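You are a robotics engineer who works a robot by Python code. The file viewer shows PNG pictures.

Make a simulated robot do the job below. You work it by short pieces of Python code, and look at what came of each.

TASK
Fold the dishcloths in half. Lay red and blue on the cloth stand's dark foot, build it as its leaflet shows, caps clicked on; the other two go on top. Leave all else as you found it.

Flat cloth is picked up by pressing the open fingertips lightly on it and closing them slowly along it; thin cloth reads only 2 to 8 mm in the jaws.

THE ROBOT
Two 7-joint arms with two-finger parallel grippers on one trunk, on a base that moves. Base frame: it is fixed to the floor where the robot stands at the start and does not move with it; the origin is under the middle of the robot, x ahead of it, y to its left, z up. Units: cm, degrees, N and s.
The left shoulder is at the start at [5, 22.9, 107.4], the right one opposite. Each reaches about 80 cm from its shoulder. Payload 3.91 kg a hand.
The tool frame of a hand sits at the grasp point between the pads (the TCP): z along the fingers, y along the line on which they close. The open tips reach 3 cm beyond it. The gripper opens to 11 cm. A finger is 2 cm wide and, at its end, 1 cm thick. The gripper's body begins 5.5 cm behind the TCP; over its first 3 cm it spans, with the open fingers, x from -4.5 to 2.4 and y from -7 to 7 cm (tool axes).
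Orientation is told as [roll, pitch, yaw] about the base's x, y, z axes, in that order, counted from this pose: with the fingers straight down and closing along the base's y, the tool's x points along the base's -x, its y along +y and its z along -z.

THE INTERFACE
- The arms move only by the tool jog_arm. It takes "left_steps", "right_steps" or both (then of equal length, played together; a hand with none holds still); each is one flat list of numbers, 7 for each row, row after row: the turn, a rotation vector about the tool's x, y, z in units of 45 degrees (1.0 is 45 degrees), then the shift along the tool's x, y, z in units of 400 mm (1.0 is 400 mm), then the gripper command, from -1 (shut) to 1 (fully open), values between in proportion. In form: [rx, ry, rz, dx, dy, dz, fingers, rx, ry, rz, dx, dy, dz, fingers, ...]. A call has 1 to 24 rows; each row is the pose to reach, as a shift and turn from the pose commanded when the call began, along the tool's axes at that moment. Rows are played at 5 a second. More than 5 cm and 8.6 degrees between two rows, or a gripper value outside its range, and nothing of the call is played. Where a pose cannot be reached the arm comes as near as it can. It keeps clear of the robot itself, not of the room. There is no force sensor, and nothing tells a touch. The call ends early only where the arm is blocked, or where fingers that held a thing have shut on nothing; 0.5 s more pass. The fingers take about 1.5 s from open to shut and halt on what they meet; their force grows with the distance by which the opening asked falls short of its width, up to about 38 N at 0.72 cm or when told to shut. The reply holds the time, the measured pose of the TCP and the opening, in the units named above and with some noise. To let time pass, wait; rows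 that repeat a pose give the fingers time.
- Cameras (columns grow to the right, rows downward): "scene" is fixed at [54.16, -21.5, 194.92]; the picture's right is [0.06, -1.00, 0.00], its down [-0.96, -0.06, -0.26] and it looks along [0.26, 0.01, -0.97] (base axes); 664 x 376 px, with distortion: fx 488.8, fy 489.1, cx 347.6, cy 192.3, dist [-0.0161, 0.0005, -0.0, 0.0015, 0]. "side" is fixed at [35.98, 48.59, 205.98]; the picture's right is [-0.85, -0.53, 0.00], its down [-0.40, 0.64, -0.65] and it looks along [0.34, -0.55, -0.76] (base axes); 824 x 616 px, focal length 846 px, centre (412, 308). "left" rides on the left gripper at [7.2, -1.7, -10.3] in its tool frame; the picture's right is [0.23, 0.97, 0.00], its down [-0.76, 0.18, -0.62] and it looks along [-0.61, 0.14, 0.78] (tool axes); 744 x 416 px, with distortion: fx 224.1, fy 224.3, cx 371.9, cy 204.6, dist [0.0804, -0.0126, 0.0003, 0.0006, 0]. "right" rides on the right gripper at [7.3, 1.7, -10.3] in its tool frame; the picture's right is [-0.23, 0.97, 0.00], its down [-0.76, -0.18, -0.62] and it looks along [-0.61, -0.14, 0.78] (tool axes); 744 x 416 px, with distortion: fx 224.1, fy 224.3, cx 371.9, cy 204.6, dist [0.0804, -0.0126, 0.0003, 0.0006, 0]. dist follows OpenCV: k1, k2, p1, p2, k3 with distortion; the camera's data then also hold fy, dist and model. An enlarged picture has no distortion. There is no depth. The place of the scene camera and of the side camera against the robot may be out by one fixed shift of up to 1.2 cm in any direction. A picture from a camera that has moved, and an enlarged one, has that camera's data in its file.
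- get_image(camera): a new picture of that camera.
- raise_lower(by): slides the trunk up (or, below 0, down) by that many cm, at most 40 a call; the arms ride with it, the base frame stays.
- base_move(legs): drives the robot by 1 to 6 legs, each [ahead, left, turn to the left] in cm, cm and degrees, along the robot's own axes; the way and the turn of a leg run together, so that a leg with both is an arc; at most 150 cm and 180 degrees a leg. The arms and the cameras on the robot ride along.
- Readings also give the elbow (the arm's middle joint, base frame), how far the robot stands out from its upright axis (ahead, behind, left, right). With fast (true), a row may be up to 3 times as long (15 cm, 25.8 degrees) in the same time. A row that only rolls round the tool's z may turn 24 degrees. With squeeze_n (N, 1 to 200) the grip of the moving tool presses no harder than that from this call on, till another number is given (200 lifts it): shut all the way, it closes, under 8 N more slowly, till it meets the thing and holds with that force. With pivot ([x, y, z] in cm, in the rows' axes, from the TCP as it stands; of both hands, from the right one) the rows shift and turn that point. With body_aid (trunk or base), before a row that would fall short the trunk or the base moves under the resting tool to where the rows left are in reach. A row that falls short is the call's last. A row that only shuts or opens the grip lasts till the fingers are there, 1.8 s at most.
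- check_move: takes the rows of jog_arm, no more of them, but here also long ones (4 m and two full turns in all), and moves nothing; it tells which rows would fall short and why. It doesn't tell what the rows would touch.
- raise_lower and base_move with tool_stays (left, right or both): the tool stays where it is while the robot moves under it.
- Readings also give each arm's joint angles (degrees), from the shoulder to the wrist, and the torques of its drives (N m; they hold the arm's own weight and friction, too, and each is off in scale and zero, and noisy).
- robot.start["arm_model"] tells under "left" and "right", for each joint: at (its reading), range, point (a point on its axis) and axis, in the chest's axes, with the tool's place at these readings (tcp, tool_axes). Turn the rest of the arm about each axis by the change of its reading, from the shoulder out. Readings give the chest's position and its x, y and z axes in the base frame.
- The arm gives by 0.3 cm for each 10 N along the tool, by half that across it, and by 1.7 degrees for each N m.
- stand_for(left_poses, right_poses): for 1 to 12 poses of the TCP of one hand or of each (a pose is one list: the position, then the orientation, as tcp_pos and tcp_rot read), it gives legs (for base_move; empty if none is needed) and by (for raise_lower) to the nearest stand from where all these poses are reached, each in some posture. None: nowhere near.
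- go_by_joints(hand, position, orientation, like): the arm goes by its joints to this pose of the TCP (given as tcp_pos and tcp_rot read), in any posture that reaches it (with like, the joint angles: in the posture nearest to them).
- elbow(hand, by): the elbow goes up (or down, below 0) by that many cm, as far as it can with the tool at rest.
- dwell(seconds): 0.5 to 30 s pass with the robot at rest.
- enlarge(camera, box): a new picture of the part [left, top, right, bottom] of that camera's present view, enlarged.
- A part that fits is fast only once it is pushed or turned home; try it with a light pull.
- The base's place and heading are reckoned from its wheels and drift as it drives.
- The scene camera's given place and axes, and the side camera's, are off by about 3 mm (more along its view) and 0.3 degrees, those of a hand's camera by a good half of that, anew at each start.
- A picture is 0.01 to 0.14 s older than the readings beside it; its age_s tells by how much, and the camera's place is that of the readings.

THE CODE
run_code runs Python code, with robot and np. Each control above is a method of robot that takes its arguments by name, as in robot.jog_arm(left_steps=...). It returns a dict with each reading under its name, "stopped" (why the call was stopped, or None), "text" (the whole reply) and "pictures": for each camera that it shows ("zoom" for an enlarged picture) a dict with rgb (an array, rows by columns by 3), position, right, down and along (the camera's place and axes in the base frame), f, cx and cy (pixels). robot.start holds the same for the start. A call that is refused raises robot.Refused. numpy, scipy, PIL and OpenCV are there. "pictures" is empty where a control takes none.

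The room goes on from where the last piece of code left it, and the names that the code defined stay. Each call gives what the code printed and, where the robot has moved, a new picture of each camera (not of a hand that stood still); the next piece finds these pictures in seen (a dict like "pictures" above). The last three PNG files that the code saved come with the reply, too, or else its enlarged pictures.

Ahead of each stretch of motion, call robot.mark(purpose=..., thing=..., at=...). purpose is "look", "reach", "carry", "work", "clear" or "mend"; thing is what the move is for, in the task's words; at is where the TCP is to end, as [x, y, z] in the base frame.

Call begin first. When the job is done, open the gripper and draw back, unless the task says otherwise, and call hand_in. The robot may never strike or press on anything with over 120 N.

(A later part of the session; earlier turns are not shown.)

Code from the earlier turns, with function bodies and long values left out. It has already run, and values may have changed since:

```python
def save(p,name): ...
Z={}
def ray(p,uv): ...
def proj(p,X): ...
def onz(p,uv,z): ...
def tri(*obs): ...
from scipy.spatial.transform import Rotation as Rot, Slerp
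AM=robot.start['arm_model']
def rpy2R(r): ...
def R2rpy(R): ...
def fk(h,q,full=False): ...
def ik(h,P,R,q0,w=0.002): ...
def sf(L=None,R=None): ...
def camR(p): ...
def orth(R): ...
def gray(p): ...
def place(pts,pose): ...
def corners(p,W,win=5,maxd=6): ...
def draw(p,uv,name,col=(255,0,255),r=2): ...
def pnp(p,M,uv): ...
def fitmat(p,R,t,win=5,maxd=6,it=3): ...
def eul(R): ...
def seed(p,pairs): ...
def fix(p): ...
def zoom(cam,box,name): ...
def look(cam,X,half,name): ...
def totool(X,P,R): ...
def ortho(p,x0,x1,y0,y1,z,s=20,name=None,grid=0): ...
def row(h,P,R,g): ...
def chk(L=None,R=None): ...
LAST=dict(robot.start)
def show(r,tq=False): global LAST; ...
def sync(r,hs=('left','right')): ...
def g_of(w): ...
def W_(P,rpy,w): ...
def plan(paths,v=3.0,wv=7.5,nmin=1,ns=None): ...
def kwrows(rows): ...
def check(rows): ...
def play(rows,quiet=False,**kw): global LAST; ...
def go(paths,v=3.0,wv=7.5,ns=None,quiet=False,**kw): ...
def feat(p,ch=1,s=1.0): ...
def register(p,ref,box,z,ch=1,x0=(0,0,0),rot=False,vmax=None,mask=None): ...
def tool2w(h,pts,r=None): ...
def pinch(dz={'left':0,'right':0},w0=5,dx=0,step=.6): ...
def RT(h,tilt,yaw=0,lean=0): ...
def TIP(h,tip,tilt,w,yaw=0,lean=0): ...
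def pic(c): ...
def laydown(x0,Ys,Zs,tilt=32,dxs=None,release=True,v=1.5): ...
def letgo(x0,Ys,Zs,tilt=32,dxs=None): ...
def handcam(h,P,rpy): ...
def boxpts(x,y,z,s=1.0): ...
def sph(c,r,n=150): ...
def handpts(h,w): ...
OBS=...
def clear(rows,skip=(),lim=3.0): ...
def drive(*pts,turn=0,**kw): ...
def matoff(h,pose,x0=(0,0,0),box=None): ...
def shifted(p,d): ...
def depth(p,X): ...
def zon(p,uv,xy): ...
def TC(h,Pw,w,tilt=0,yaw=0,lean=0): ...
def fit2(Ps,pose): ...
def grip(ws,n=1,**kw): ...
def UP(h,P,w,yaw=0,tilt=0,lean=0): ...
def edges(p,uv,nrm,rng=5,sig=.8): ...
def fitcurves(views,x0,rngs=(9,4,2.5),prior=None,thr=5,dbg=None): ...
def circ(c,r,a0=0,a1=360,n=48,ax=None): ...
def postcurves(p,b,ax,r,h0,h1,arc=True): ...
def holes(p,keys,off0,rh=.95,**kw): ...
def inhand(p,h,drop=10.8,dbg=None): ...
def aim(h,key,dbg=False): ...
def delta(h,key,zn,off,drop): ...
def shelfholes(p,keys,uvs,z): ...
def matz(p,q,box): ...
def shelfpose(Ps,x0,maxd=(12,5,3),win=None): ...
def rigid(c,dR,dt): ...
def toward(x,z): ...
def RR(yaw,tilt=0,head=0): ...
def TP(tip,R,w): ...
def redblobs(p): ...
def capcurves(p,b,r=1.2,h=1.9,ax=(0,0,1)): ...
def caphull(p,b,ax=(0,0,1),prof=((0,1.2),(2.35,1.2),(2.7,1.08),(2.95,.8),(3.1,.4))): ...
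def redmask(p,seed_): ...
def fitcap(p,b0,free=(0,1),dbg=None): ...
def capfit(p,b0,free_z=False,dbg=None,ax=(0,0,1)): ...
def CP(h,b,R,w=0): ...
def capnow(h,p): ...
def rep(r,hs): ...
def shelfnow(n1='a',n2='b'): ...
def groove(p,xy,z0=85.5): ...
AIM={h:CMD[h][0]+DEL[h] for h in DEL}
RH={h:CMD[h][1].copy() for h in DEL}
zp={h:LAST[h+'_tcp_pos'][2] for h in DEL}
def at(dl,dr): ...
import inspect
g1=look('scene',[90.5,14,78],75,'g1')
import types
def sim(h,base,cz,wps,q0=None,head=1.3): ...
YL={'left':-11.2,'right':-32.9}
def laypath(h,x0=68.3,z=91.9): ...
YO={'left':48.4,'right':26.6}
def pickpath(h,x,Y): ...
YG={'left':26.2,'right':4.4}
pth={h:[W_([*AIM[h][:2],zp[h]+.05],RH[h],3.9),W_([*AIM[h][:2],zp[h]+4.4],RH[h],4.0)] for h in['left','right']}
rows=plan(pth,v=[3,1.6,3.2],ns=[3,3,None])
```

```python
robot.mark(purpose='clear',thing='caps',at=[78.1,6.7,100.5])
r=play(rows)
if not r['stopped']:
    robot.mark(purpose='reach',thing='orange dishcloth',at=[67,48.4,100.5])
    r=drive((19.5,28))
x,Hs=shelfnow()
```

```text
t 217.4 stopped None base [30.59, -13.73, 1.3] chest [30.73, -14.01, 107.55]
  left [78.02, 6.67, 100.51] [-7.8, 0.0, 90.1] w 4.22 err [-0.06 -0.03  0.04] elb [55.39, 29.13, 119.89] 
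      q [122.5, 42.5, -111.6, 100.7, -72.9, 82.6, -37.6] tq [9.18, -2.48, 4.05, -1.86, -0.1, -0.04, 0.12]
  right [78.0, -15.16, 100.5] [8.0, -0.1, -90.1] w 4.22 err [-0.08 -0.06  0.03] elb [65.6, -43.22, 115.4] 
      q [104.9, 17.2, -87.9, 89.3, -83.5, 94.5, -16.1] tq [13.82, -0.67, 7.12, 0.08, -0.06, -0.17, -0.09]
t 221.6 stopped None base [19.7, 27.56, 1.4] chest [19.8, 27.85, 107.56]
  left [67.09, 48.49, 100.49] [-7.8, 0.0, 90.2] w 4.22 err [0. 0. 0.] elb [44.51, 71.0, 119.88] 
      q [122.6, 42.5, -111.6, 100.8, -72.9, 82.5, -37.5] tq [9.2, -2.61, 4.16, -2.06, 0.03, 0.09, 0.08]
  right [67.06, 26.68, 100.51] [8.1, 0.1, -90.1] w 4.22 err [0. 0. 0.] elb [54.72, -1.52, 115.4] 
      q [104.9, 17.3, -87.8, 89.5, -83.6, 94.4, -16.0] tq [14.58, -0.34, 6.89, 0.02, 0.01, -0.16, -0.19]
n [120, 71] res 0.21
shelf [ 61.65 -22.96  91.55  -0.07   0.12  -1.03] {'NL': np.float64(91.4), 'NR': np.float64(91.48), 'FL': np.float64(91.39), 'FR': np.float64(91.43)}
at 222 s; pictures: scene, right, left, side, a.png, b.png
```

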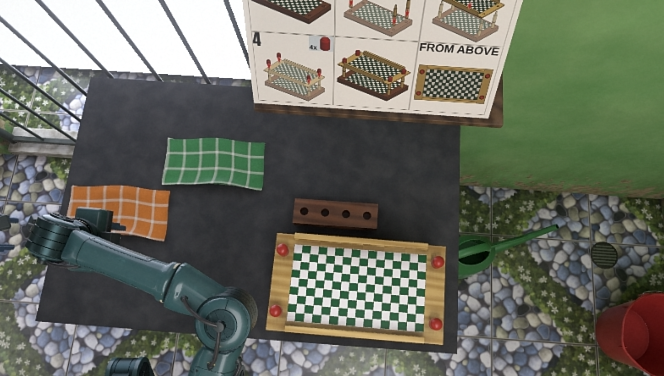

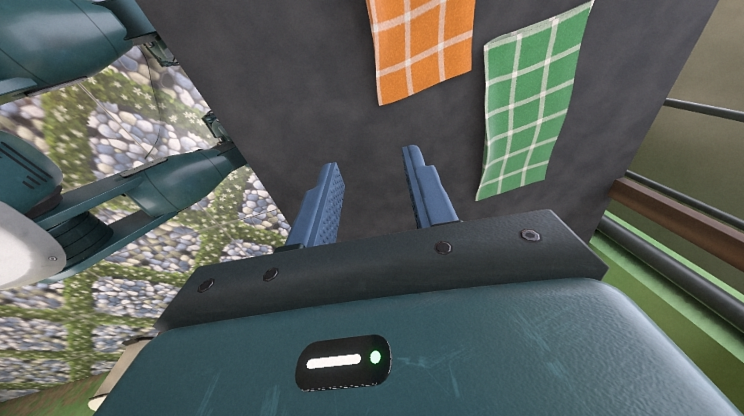

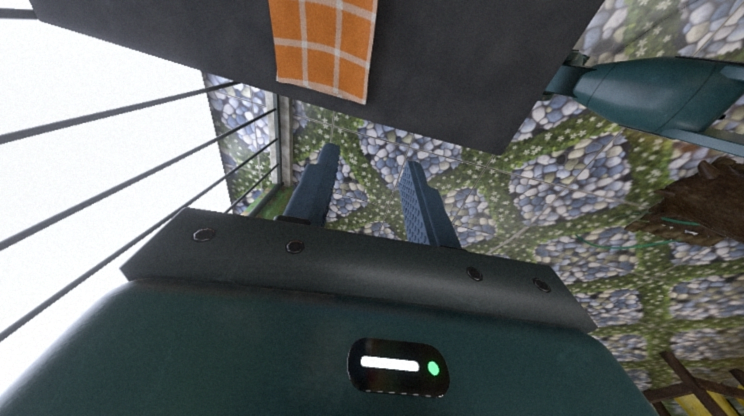

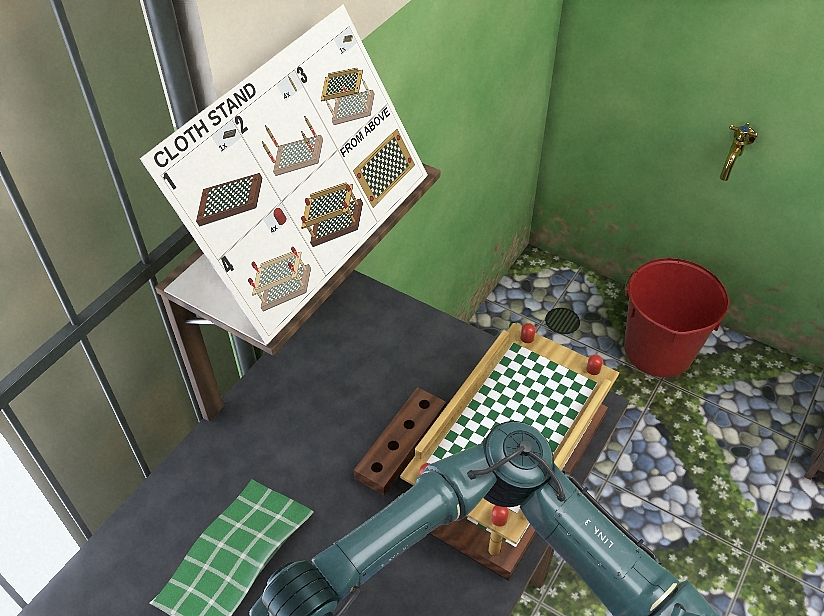

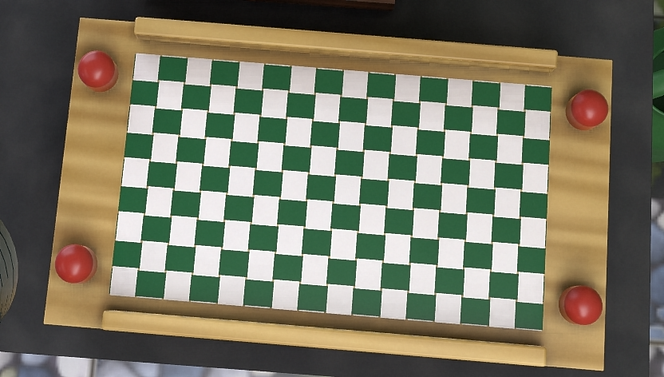

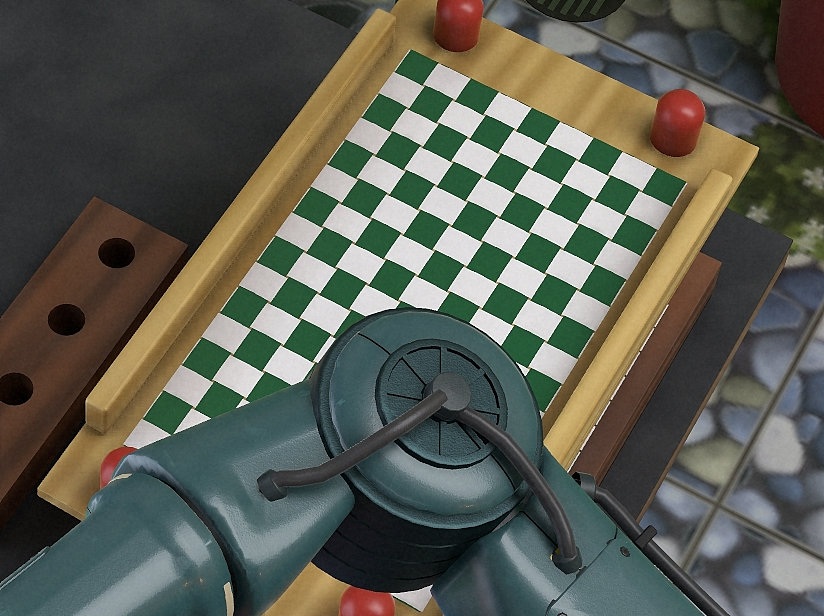

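```python
pl=pic('left');pr=pic('right');oref=Z['g3']
print('L',register(pl,oref,(73.5,82,36,48.5),78.0,2,x0=(.5,.8,0),vmax=110))
print('R',register(pr,oref,(73.5,82,24.8,36),78.0,2,x0=(.5,.8,0),vmax=110))
zl=look('left',[77,47,78],110,'zl');zr=look('right',[76,26,78],110,'zr')
ortho(zl,66,88,36,54,78.0,25,'o1.png',grid=2);ortho(zr,66,88,18,36,78.0,25,'o2.png',grid=2)
s=look('scene',[77,30,78],75,'g4');ortho(s,66,88,18,54,78.0,25,'o3.png',grid=2)
def elb(h,base,cz,wps,head=1.4):
    Rb=Rot.from_euler('z',head,degrees=True).as_matrix();o=np.array([base[0],base[1],cz])
    return [(Rb@fk(h,q,True)[2][3]+o).round(1) for q in sim(h,base,cz,wps,head=head)[3]]
print(elb('right',(19.8,27.85),107.56,[TIP('right',[x,26.6,z],t,0) for x,z,t in[(67.5,97.5,8),(70,90,4),(72,82,0),(72,78.2,0)]]))
```

```text
L (array([ 0.45,  1.02, -0.24,  0.  ,  0.  ,  0.  ]), 0.28435006340116853)
R (array([0.38, 1.4 , 0.18, 0.  , 0.  , 0.  ]), 0.26538745504761646)
[array([ 54.7,  -1.4, 115.5]), array([ 55.6,  -0.8, 111.2]), array([ 56.2,   1.3, 106.8]), array([ 56.1,   1.3, 105.2])]
at 222 s; pictures: o2.png, g4.png, o3.png
```

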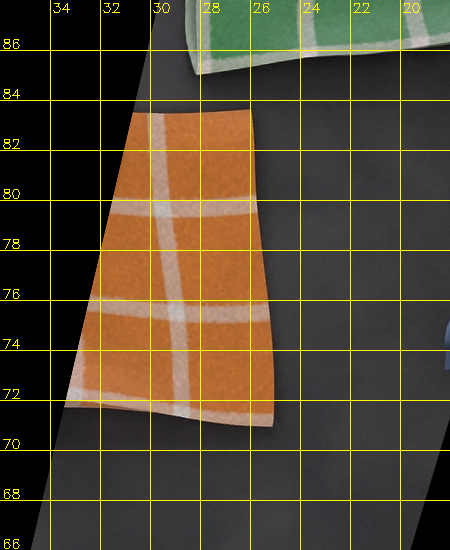

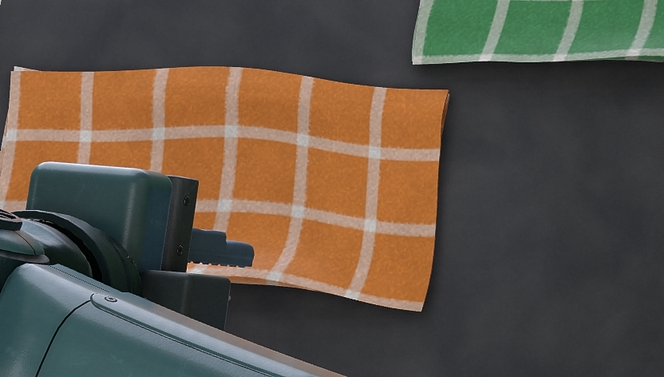

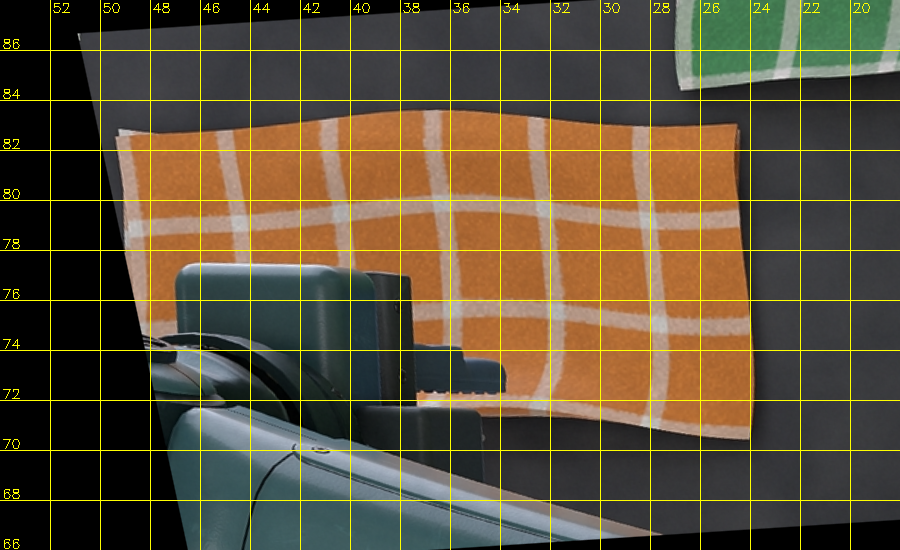

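```python
XO={'left':71.75,'right':71.55};YO={'left':47.95,'right':26.45};ZC={'left':77.92,'right':78.2}
robot.mark(purpose='reach',thing='orange dishcloth',at=[71.75,47.95,80.92])
pth={h:[TIP(h,[XO[h],YO[h],81.8],0,3.6),TIP(h,[XO[h],YO[h],ZC[h]],0,3.2)] for h in XO}
r=go(pth,v=[3.2,1.2],ns=[None,4])
zl=look('left',[XO['left']+1,YO['left'],78],90,'zl');zr=look('right',[XO['right']+1,YO['right'],78],90,'zr')
```

```text
t 223.9 stopped None base [19.69, 27.58, 1.4] chest [19.73, 27.9, 107.58]
  left [71.76, 48.03, 81.06] [0.1, 0.2, 90.2] w 3.33 err [0.01 0.08 0.14] elb [50.82, 66.72, 110.78] 
      q [98.9, 32.3, -118.0, 83.2, -78.8, 68.0, -44.4] tq [9.42, -1.52, 3.37, -1.22, 0.08, -0.06, 0.1]
  right [71.55, 26.53, 81.39] [0.2, -0.2, -90.0] w 3.33 err [0.   0.08 0.19] elb [56.09, 1.2, 105.0] 
      q [85.6, 12.2, -97.0, 73.0, -92.1, 81.3, -27.5] tq [13.14, -1.53, 5.48, 0.97, 0.17, -0.25, -0.14]
at 224 s; pictures: scene, right, left, side, zl.png, zr.png
```

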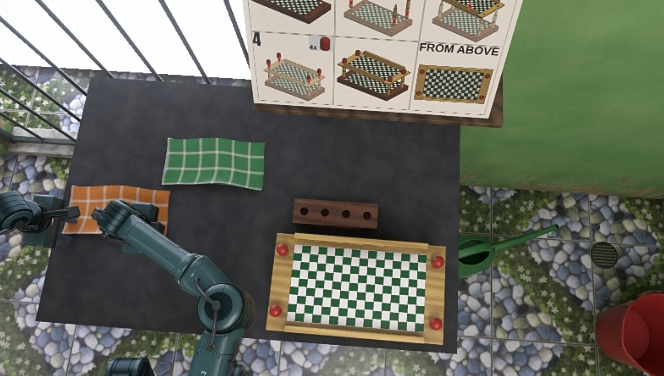

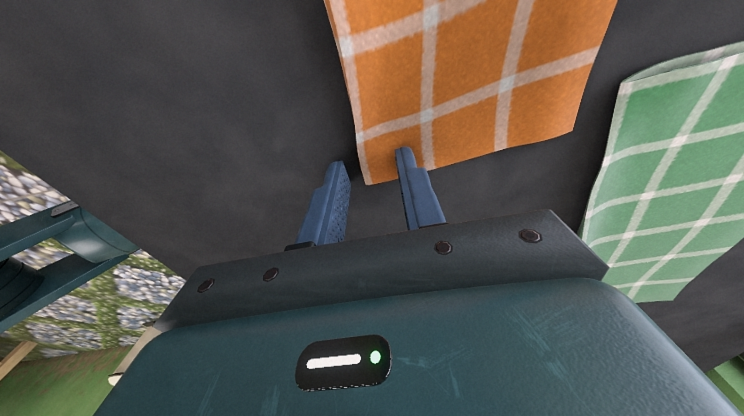

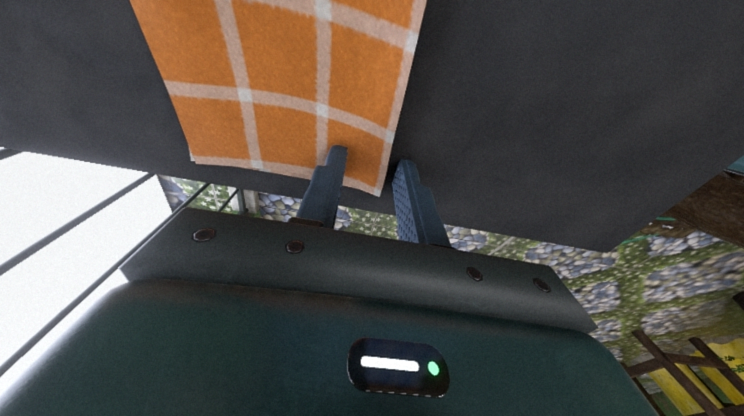

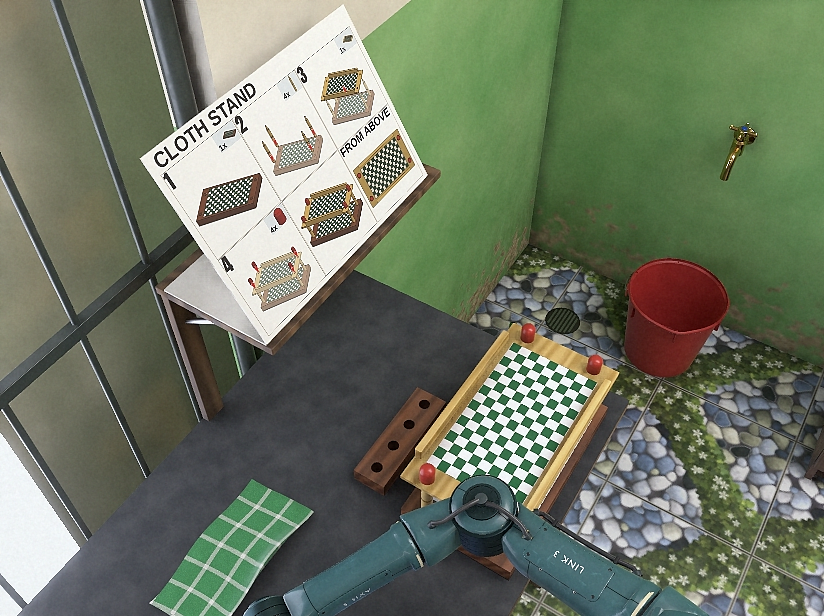

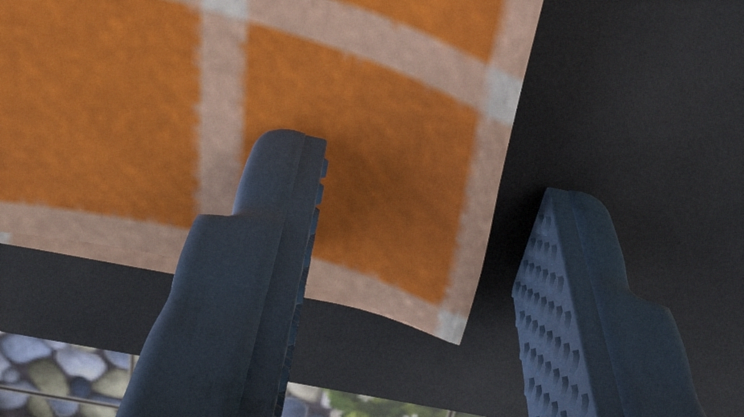

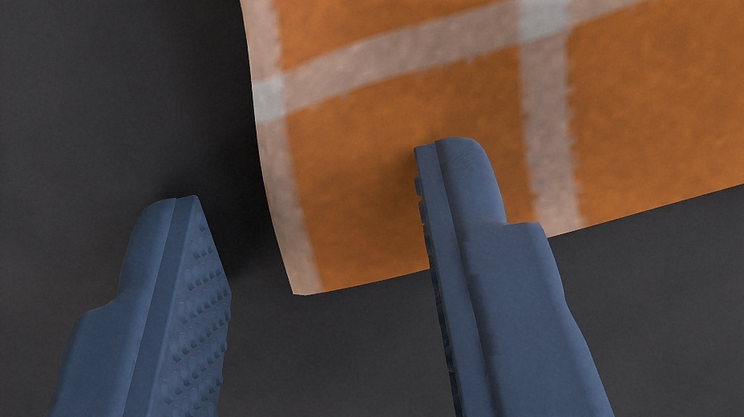

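```python
robot.mark(purpose='reach',thing='orange dishcloth',at=[72.6,47.95,80.9])
r=pinch({'left':-.06,'right':-.01},w0=3.2,dx=.85,step=.55)
zl=look('left',[XO['left']+1,YO['left'],78],90,'zl');zr=look('right',[XO['right']+1,YO['right'],78],90,'zr')
```

```text
t 225.6 stopped None base [19.69, 27.58, 1.4] chest [19.66, 27.89, 107.56]
  left [72.46, 47.89, 81.06] [0.0, 0.1, 89.9] w 0.23 err [-0.14 -0.06  0.2 ] elb [51.07, 66.21, 110.61] 
      q [98.3, 31.3, -117.6, 80.9, -78.4, 68.4, -45.8] tq [10.32, -0.22, 3.11, -1.24, -0.42, -0.36, 0.1]
  right [72.2, 26.54, 81.44] [-0.2, 0.1, -90.0] w 0.86 err [-0.2   0.09  0.25] elb [56.11, 1.72, 104.89] 
      q [85.5, 11.5, -96.7, 70.4, -91.4, 81.5, -29.4] tq [14.02, -0.52, 4.77, -0.17, -0.72, -0.36, -0.1]
at 226 s; pictures: scene, right, left, side, zl.png, zr.png
```

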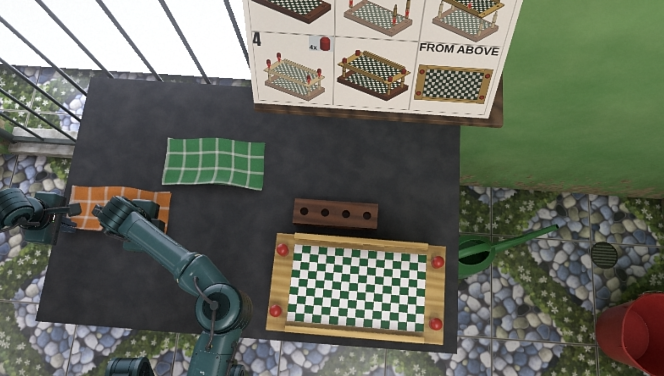

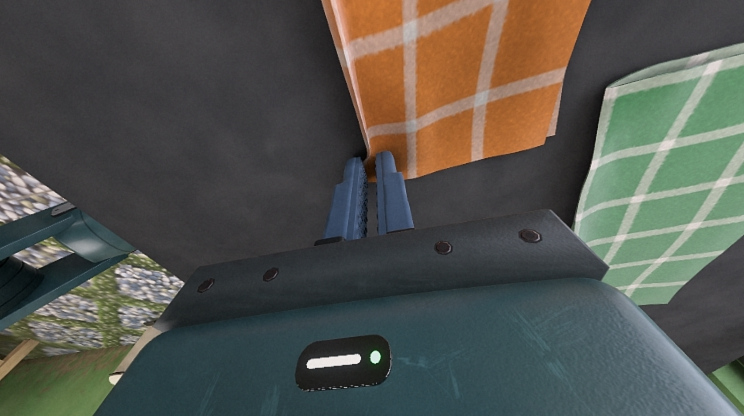

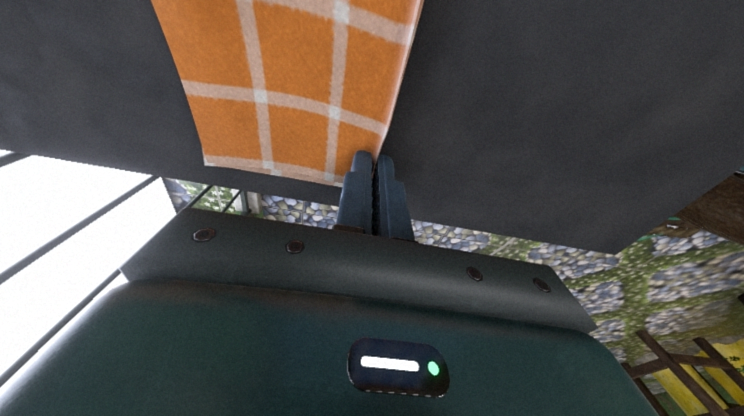

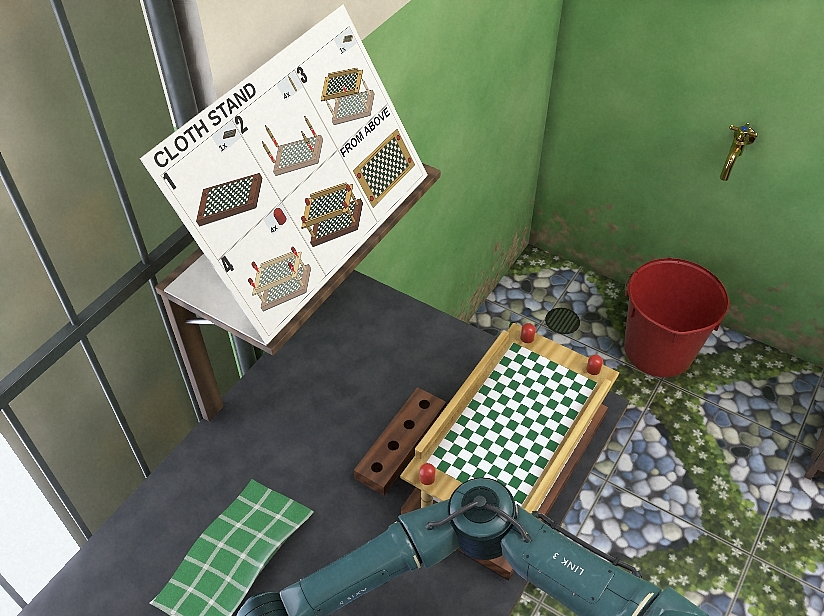

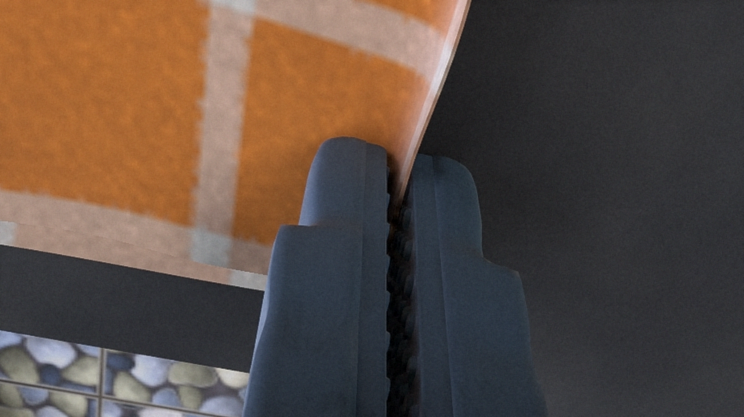

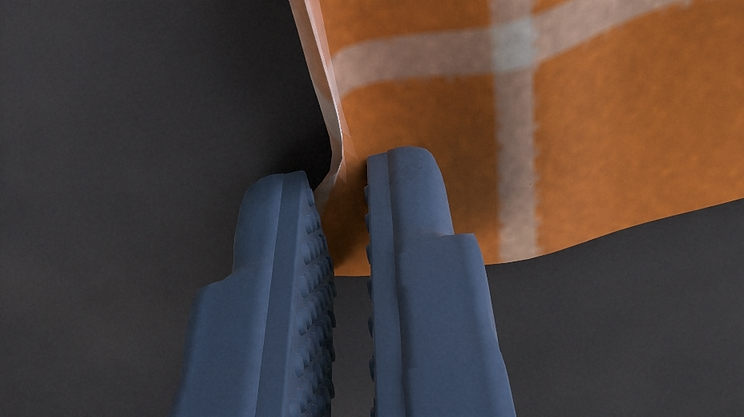

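```python
r=robot.get_image(camera='right');print({k:v for k,v in r.items() if k not in('pictures','text')})
zr=look('right',[72.3,26.0,78.5],45,'zr');zr2=look('right',[76,27.0,78.5],150,'zr2')
s=look('scene',[77,30,78],75,'g4')
```

```text
{'stopped': None, 'taken': ''}
at 226 s; pictures: zr.png, zr2.png, g4.png
```

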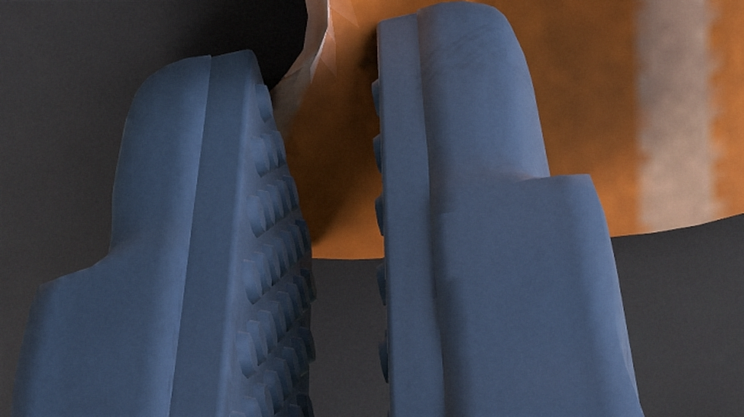

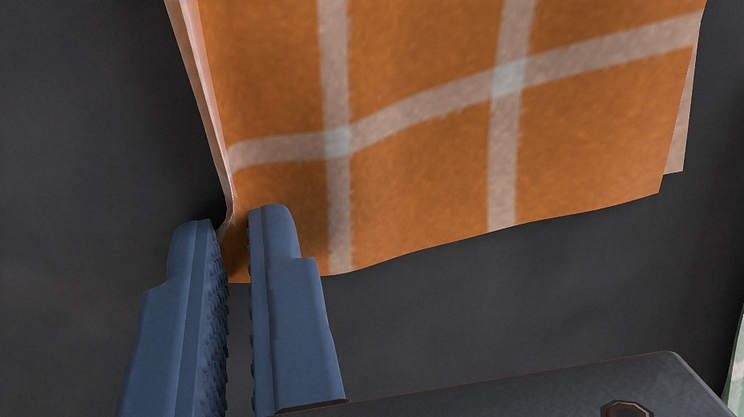

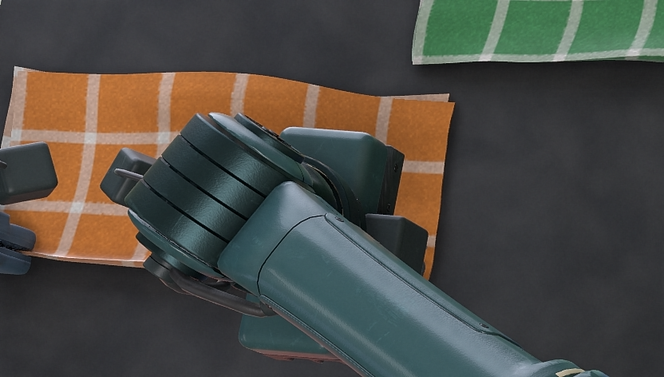

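```python
robot.mark(purpose='mend',thing='orange dishcloth',at=[71.5,26.6,82.2])
r=go({'right':[TIP('right',[72.1,26.45,78.9],0,1.9),TIP('right',[71.5,26.6,79.3],2,3.6)]},ns=[2,2])
zr=look('right',[72.3,26.5,78.5],80,'zr');zr2=look('right',[76,27.0,78.5],150,'zr2')
```

```text
t 226.9 stopped None base [19.7, 27.58, 1.4] chest [19.72, 27.88, 107.57]
  left [72.47, 47.9, 81.06] [0.0, 0.2, 89.9] w 0.23 err [-0.13 -0.05  0.2 ] elb [51.07, 66.21, 110.61] 
      q [98.4, 31.4, -117.6, 81.1, -78.4, 68.4, -45.8] tq [10.07, -0.5, 3.11, -1.78, -0.48, -0.29, 0.05]
  right [71.36, 26.66, 82.31] [1.9, 0.0, -89.9] w 3.63 err [-0.04  0.06  0.01] elb [56.0, 0.81, 105.61] 
      q [86.7, 13.1, -96.8, 75.6, -92.9, 81.0, -25.7] tq [15.09, -2.11, 6.63, 0.59, 0.17, 0.0, -0.15]
at 227 s; pictures: scene, right, side, zr.png, zr2.png
```

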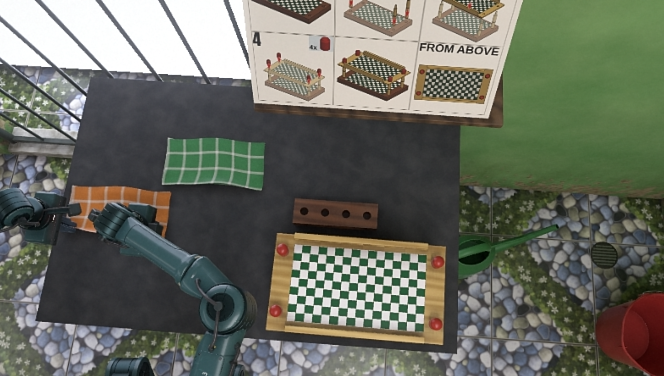

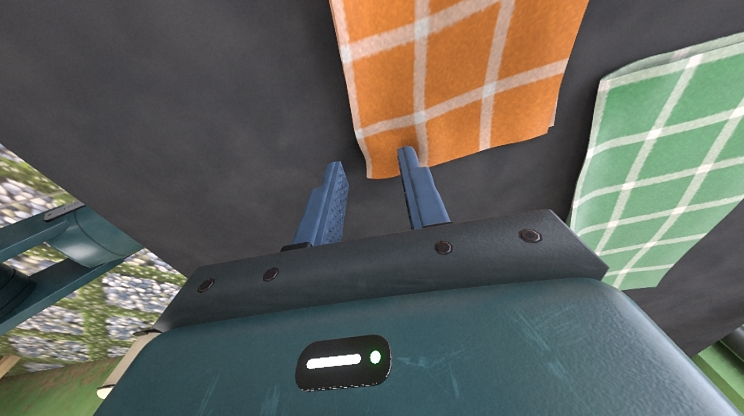

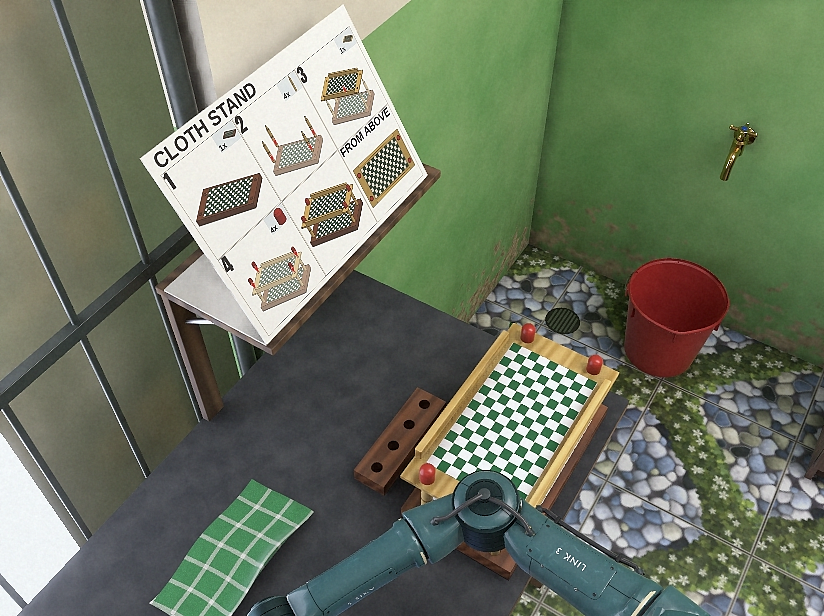

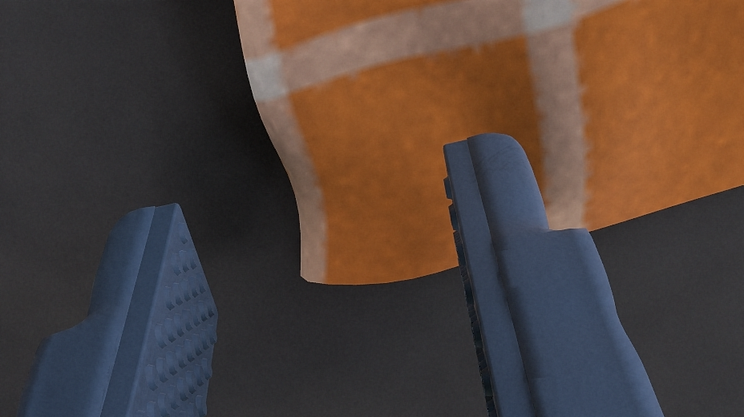

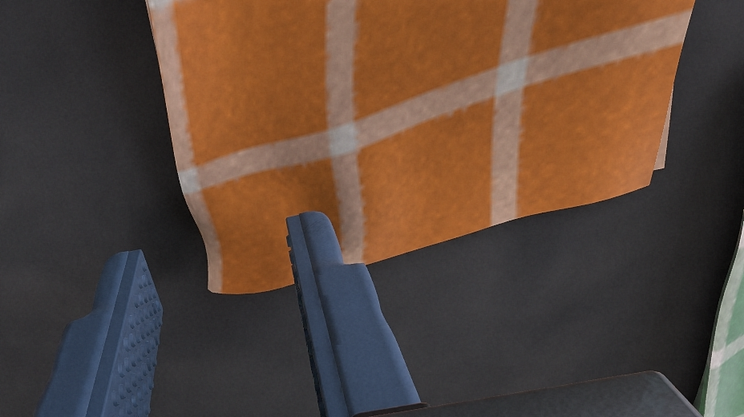

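```python
for uv in[(301,278),(298,190),(250,85),(236,0),(400,283),(600,228)]:
    print(uv,[onz(zr,uv,z).round(2) for z in(78.3,78.9,79.6)])
s=look('scene',[74,26,78],45,'g4');ortho(s,66,86,18,34,78.3,30,'o1.png',grid=1)
ortho(zr,66,80,22,32,78.4,40,'o2.png',grid=1)
```

```text
(301, 278) [array([70.9 , 25.47, 78.3 ]), array([70.98, 25.82, 78.9 ]), array([71.07, 26.23, 79.6 ])]
(298, 190) [array([71.22, 26.95, 78.3 ]), array([71.29, 27.25, 78.9 ]), array([71.37, 27.59, 79.6 ])]
(250, 85) [array([70.96, 28.67, 78.3 ]), array([71.04, 28.89, 78.9 ]), array([71.13, 29.15, 79.6 ])]
(236, 0) [array([71.09, 29.83, 78.3 ]), array([71.16, 30.  , 78.9 ]), array([71.25, 30.2 , 79.6 ])]
(400, 283) [array([72.41, 24.99, 78.3 ]), array([72.42, 25.37, 78.9 ]), array([72.44, 25.8 , 79.6 ])]
(600, 228) [array([75.59, 25.21, 78.3 ]), array([75.48, 25.57, 78.9 ]), array([75.34, 26.  , 79.6 ])]
at 227 s; pictures: g4.png, o1.png, o2.png
```

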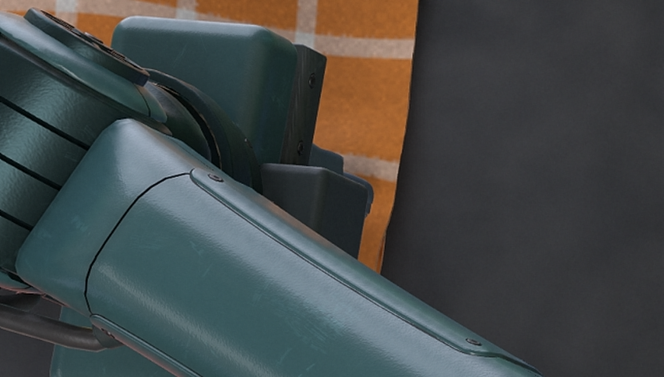

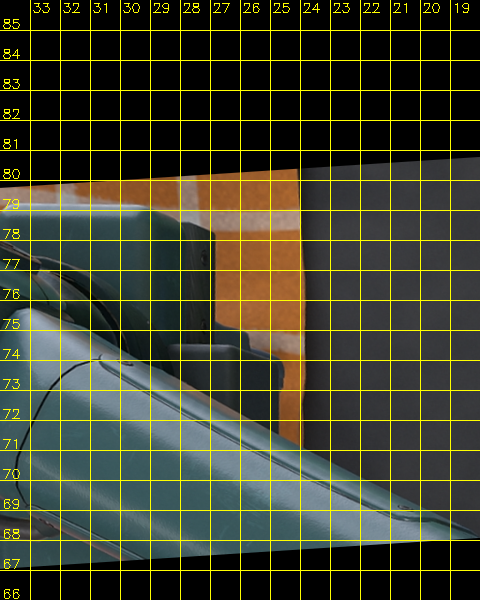

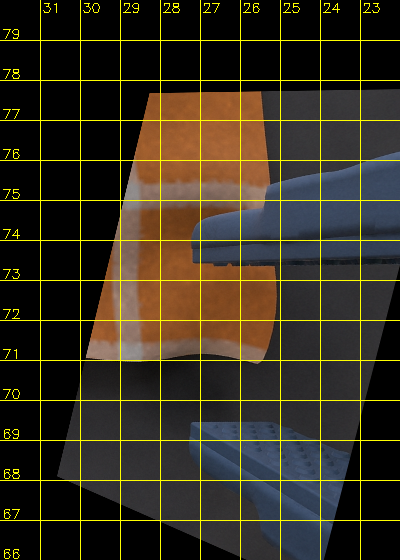

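```python
robot.mark(purpose='mend',thing='orange dishcloth',at=[72.1,27.0,81.1])
r=go({'right':[TIP('right',[71.85,27.0,78.12],5,3.2)]},ns=[3])
zr=look('right',[72.3,26.5,78.5],80,'zr')
```

```text
t 227.8 stopped None base [19.69, 27.58, 1.4] chest [19.67, 27.86, 107.58]
  left [72.46, 47.9, 81.07] [-0.1, 0.1, 89.9] w 0.23 err [-0.14 -0.05  0.21] elb [51.07, 66.21, 110.61] 
      q [98.4, 31.4, -117.6, 81.1, -78.5, 68.3, -45.8] tq [9.85, -0.68, 3.17, -1.77, -0.36, -0.23, 0.06]
  right [71.45, 26.93, 81.32] [4.7, -0.1, -89.8] w 3.2 err [-0.14 -0.07  0.21] elb [56.01, 0.92, 105.19] 
      q [86.1, 12.9, -98.0, 76.8, -96.1, 78.7, -23.7] tq [15.07, -2.56, 5.63, 0.85, -0.39, -0.87, -0.07]
at 228 s; pictures: scene, right, side, zr.png
```

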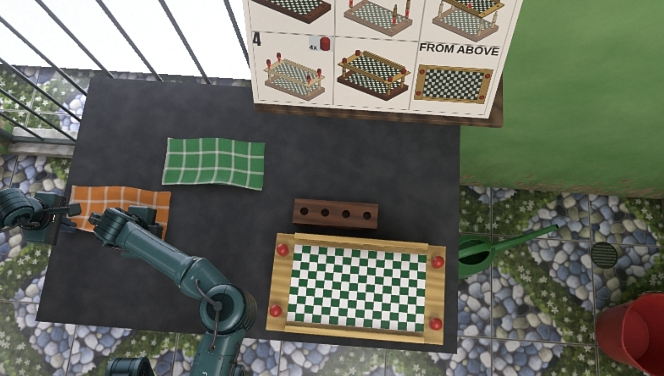

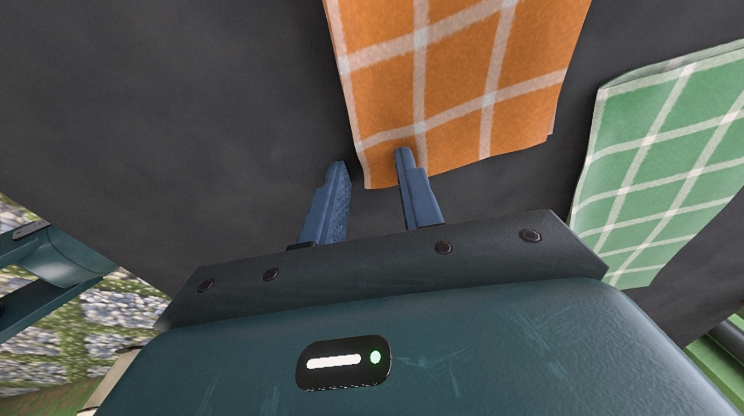

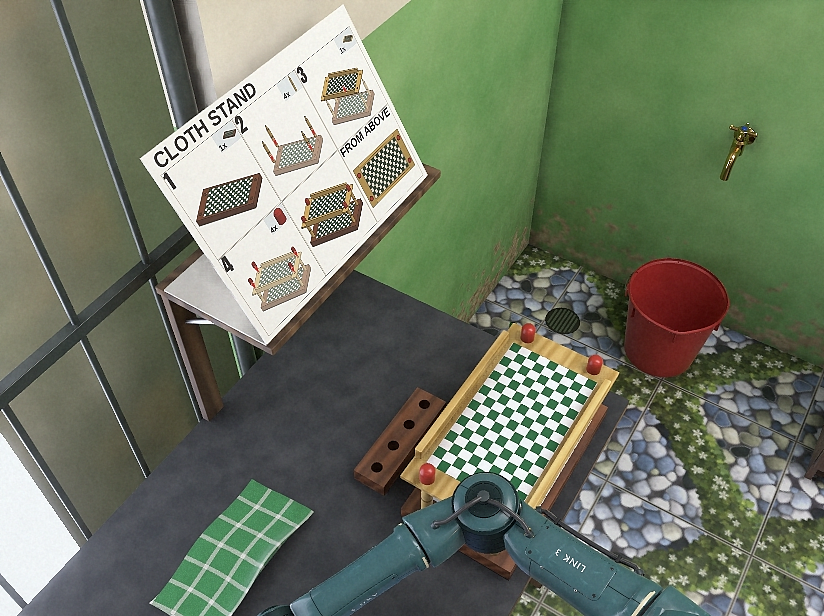

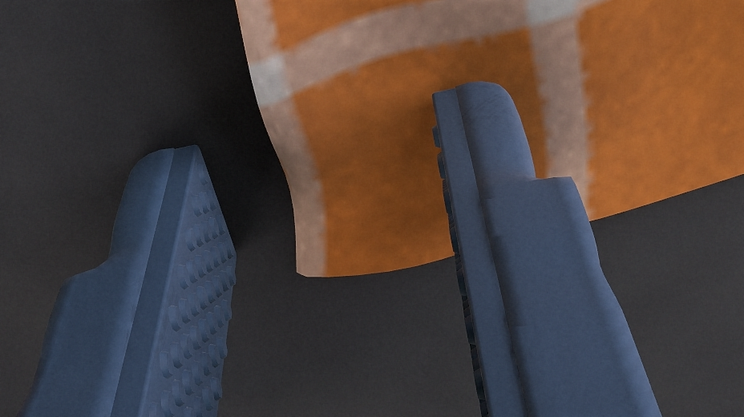

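```python
r=pinch({'right':-.02},w0=3.2,dx=.65,step=.5)
zr=look('right',[72.3,26.5,78.5],80,'zr')
```

```text
t 229.8 stopped None base [19.69, 27.58, 1.4] chest [19.65, 27.87, 107.55]
  left [72.45, 47.9, 81.07] [-0.1, 0.2, 89.9] w 0.23 err [-0.15 -0.05  0.21] elb [51.07, 66.21, 110.61] 
      q [98.3, 31.4, -117.6, 81.1, -78.5, 68.3, -45.8] tq [10.22, -0.61, 3.13, -1.54, -0.32, 0.01, 0.07]
  right [72.02, 27.13, 81.42] [4.9, 0.0, -89.7] w 0.82 err [-0.22  0.13  0.33] elb [56.1, 1.2, 105.2] 
      q [86.1, 12.3, -97.8, 75.3, -95.9, 78.6, -24.7] tq [14.19, -0.65, 5.0, -0.54, -0.67, -0.33, -0.17]
at 230 s; pictures: scene, right, side, zr.png
```

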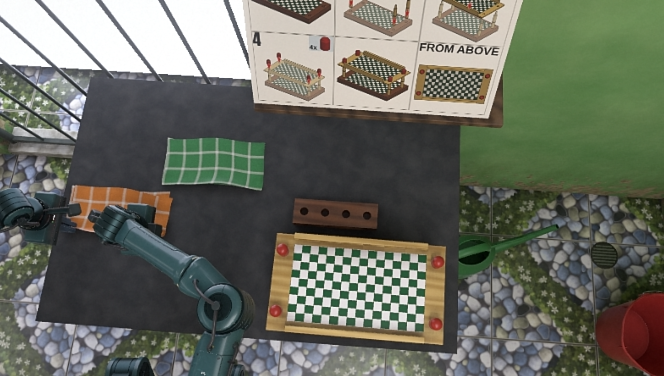

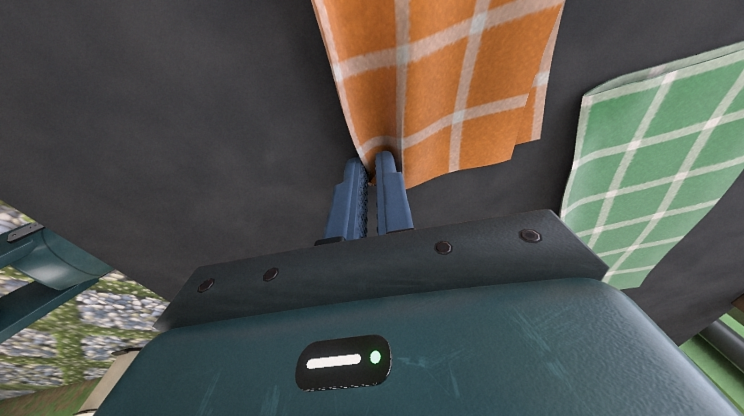

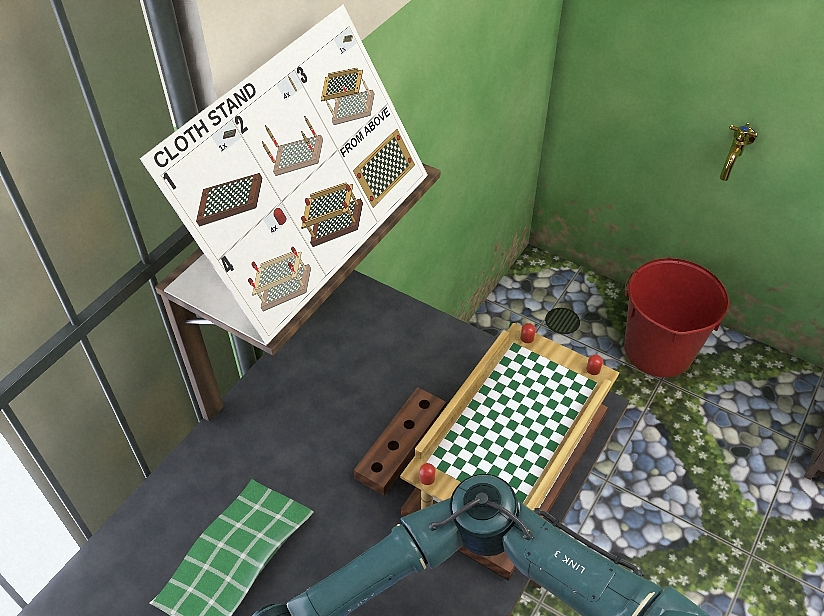

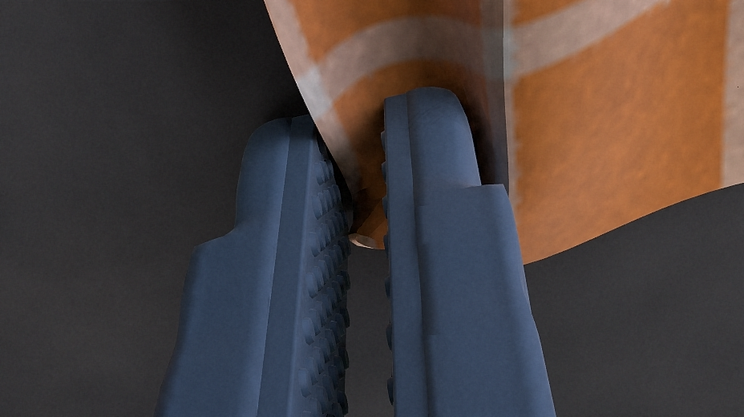

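```python
zr=zoom('right',[310,130,434,200],'zr');zr2=zoom('right',[280,40,580,208],'zr2')
s=look('scene',[77,33,78],75,'g4')
```

```text
at 230 s; pictures: zr.png, zr2.png, g4.png
```

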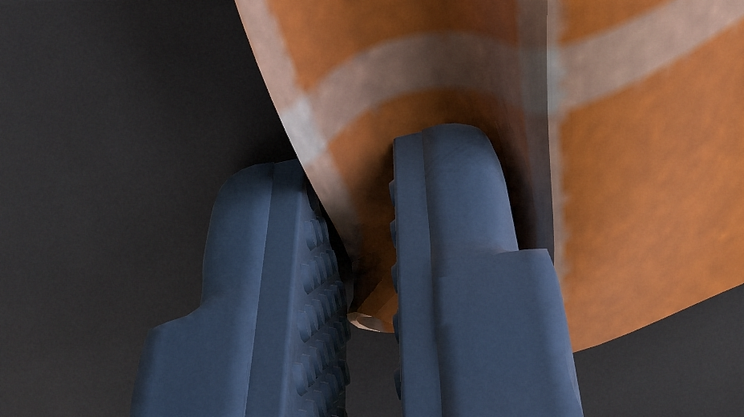

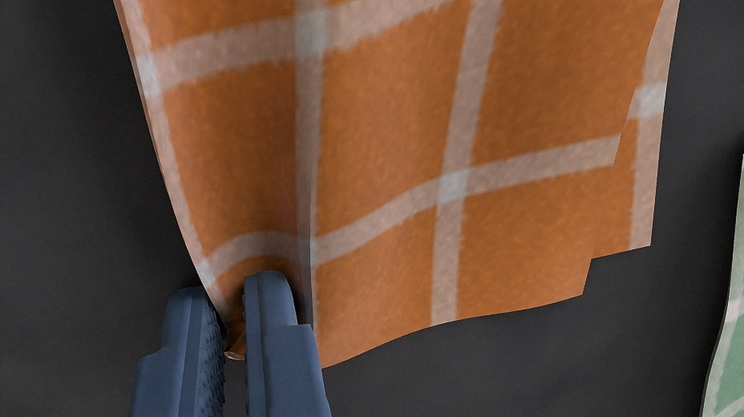

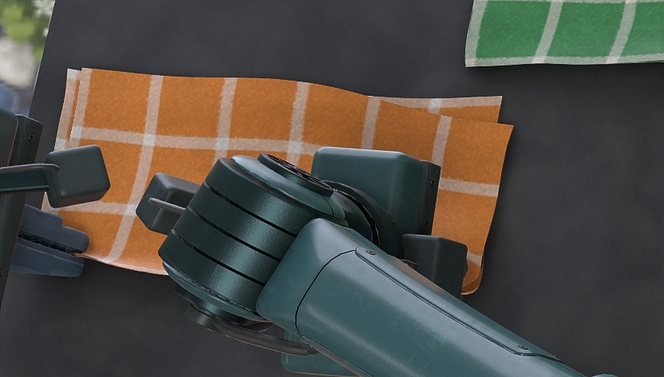

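```python
robot.mark(purpose='carry',thing='orange dishcloth',at=[73.3,47.95,83.2])
r=go({'left':[TIP('left',[73.3,47.95,80.2],3,0)],'right':[TIP('right',[73.2,27.0,80.45],4,0)]},ns=[4])
zr=zoom('right',[310,130,434,200],'zr');zr2=zoom('right',[280,40,580,208],'zr2');zl=zoom('left',[160,40,460,208],'zl')
```

```text
t 231.2 stopped None base [19.69, 27.58, 1.4] chest [19.8, 27.9, 107.56]
  left [73.09, 47.98, 83.23] [-3.2, 0.0, 90.2] w 0.23 err [-0.05  0.03  0.03] elb [50.61, 66.71, 111.81] 
      q [101.0, 32.5, -117.1, 83.4, -80.1, 68.2, -43.8] tq [10.74, -0.79, 4.04, -1.51, 0.05, 0.21, 0.03]
  right [72.95, 27.03, 83.41] [4.1, 0.0, -89.7] w 0.26 err [-0.04  0.03 -0.03] elb [56.18, 1.5, 106.09] 
      q [87.8, 11.8, -96.4, 73.0, -93.8, 80.9, -27.0] tq [16.52, -1.66, 6.59, 0.73, -0.01, 0.02, -0.1]
at 231 s; pictures: scene, right, left, side, zr.png, zr2.png, zl.png
```

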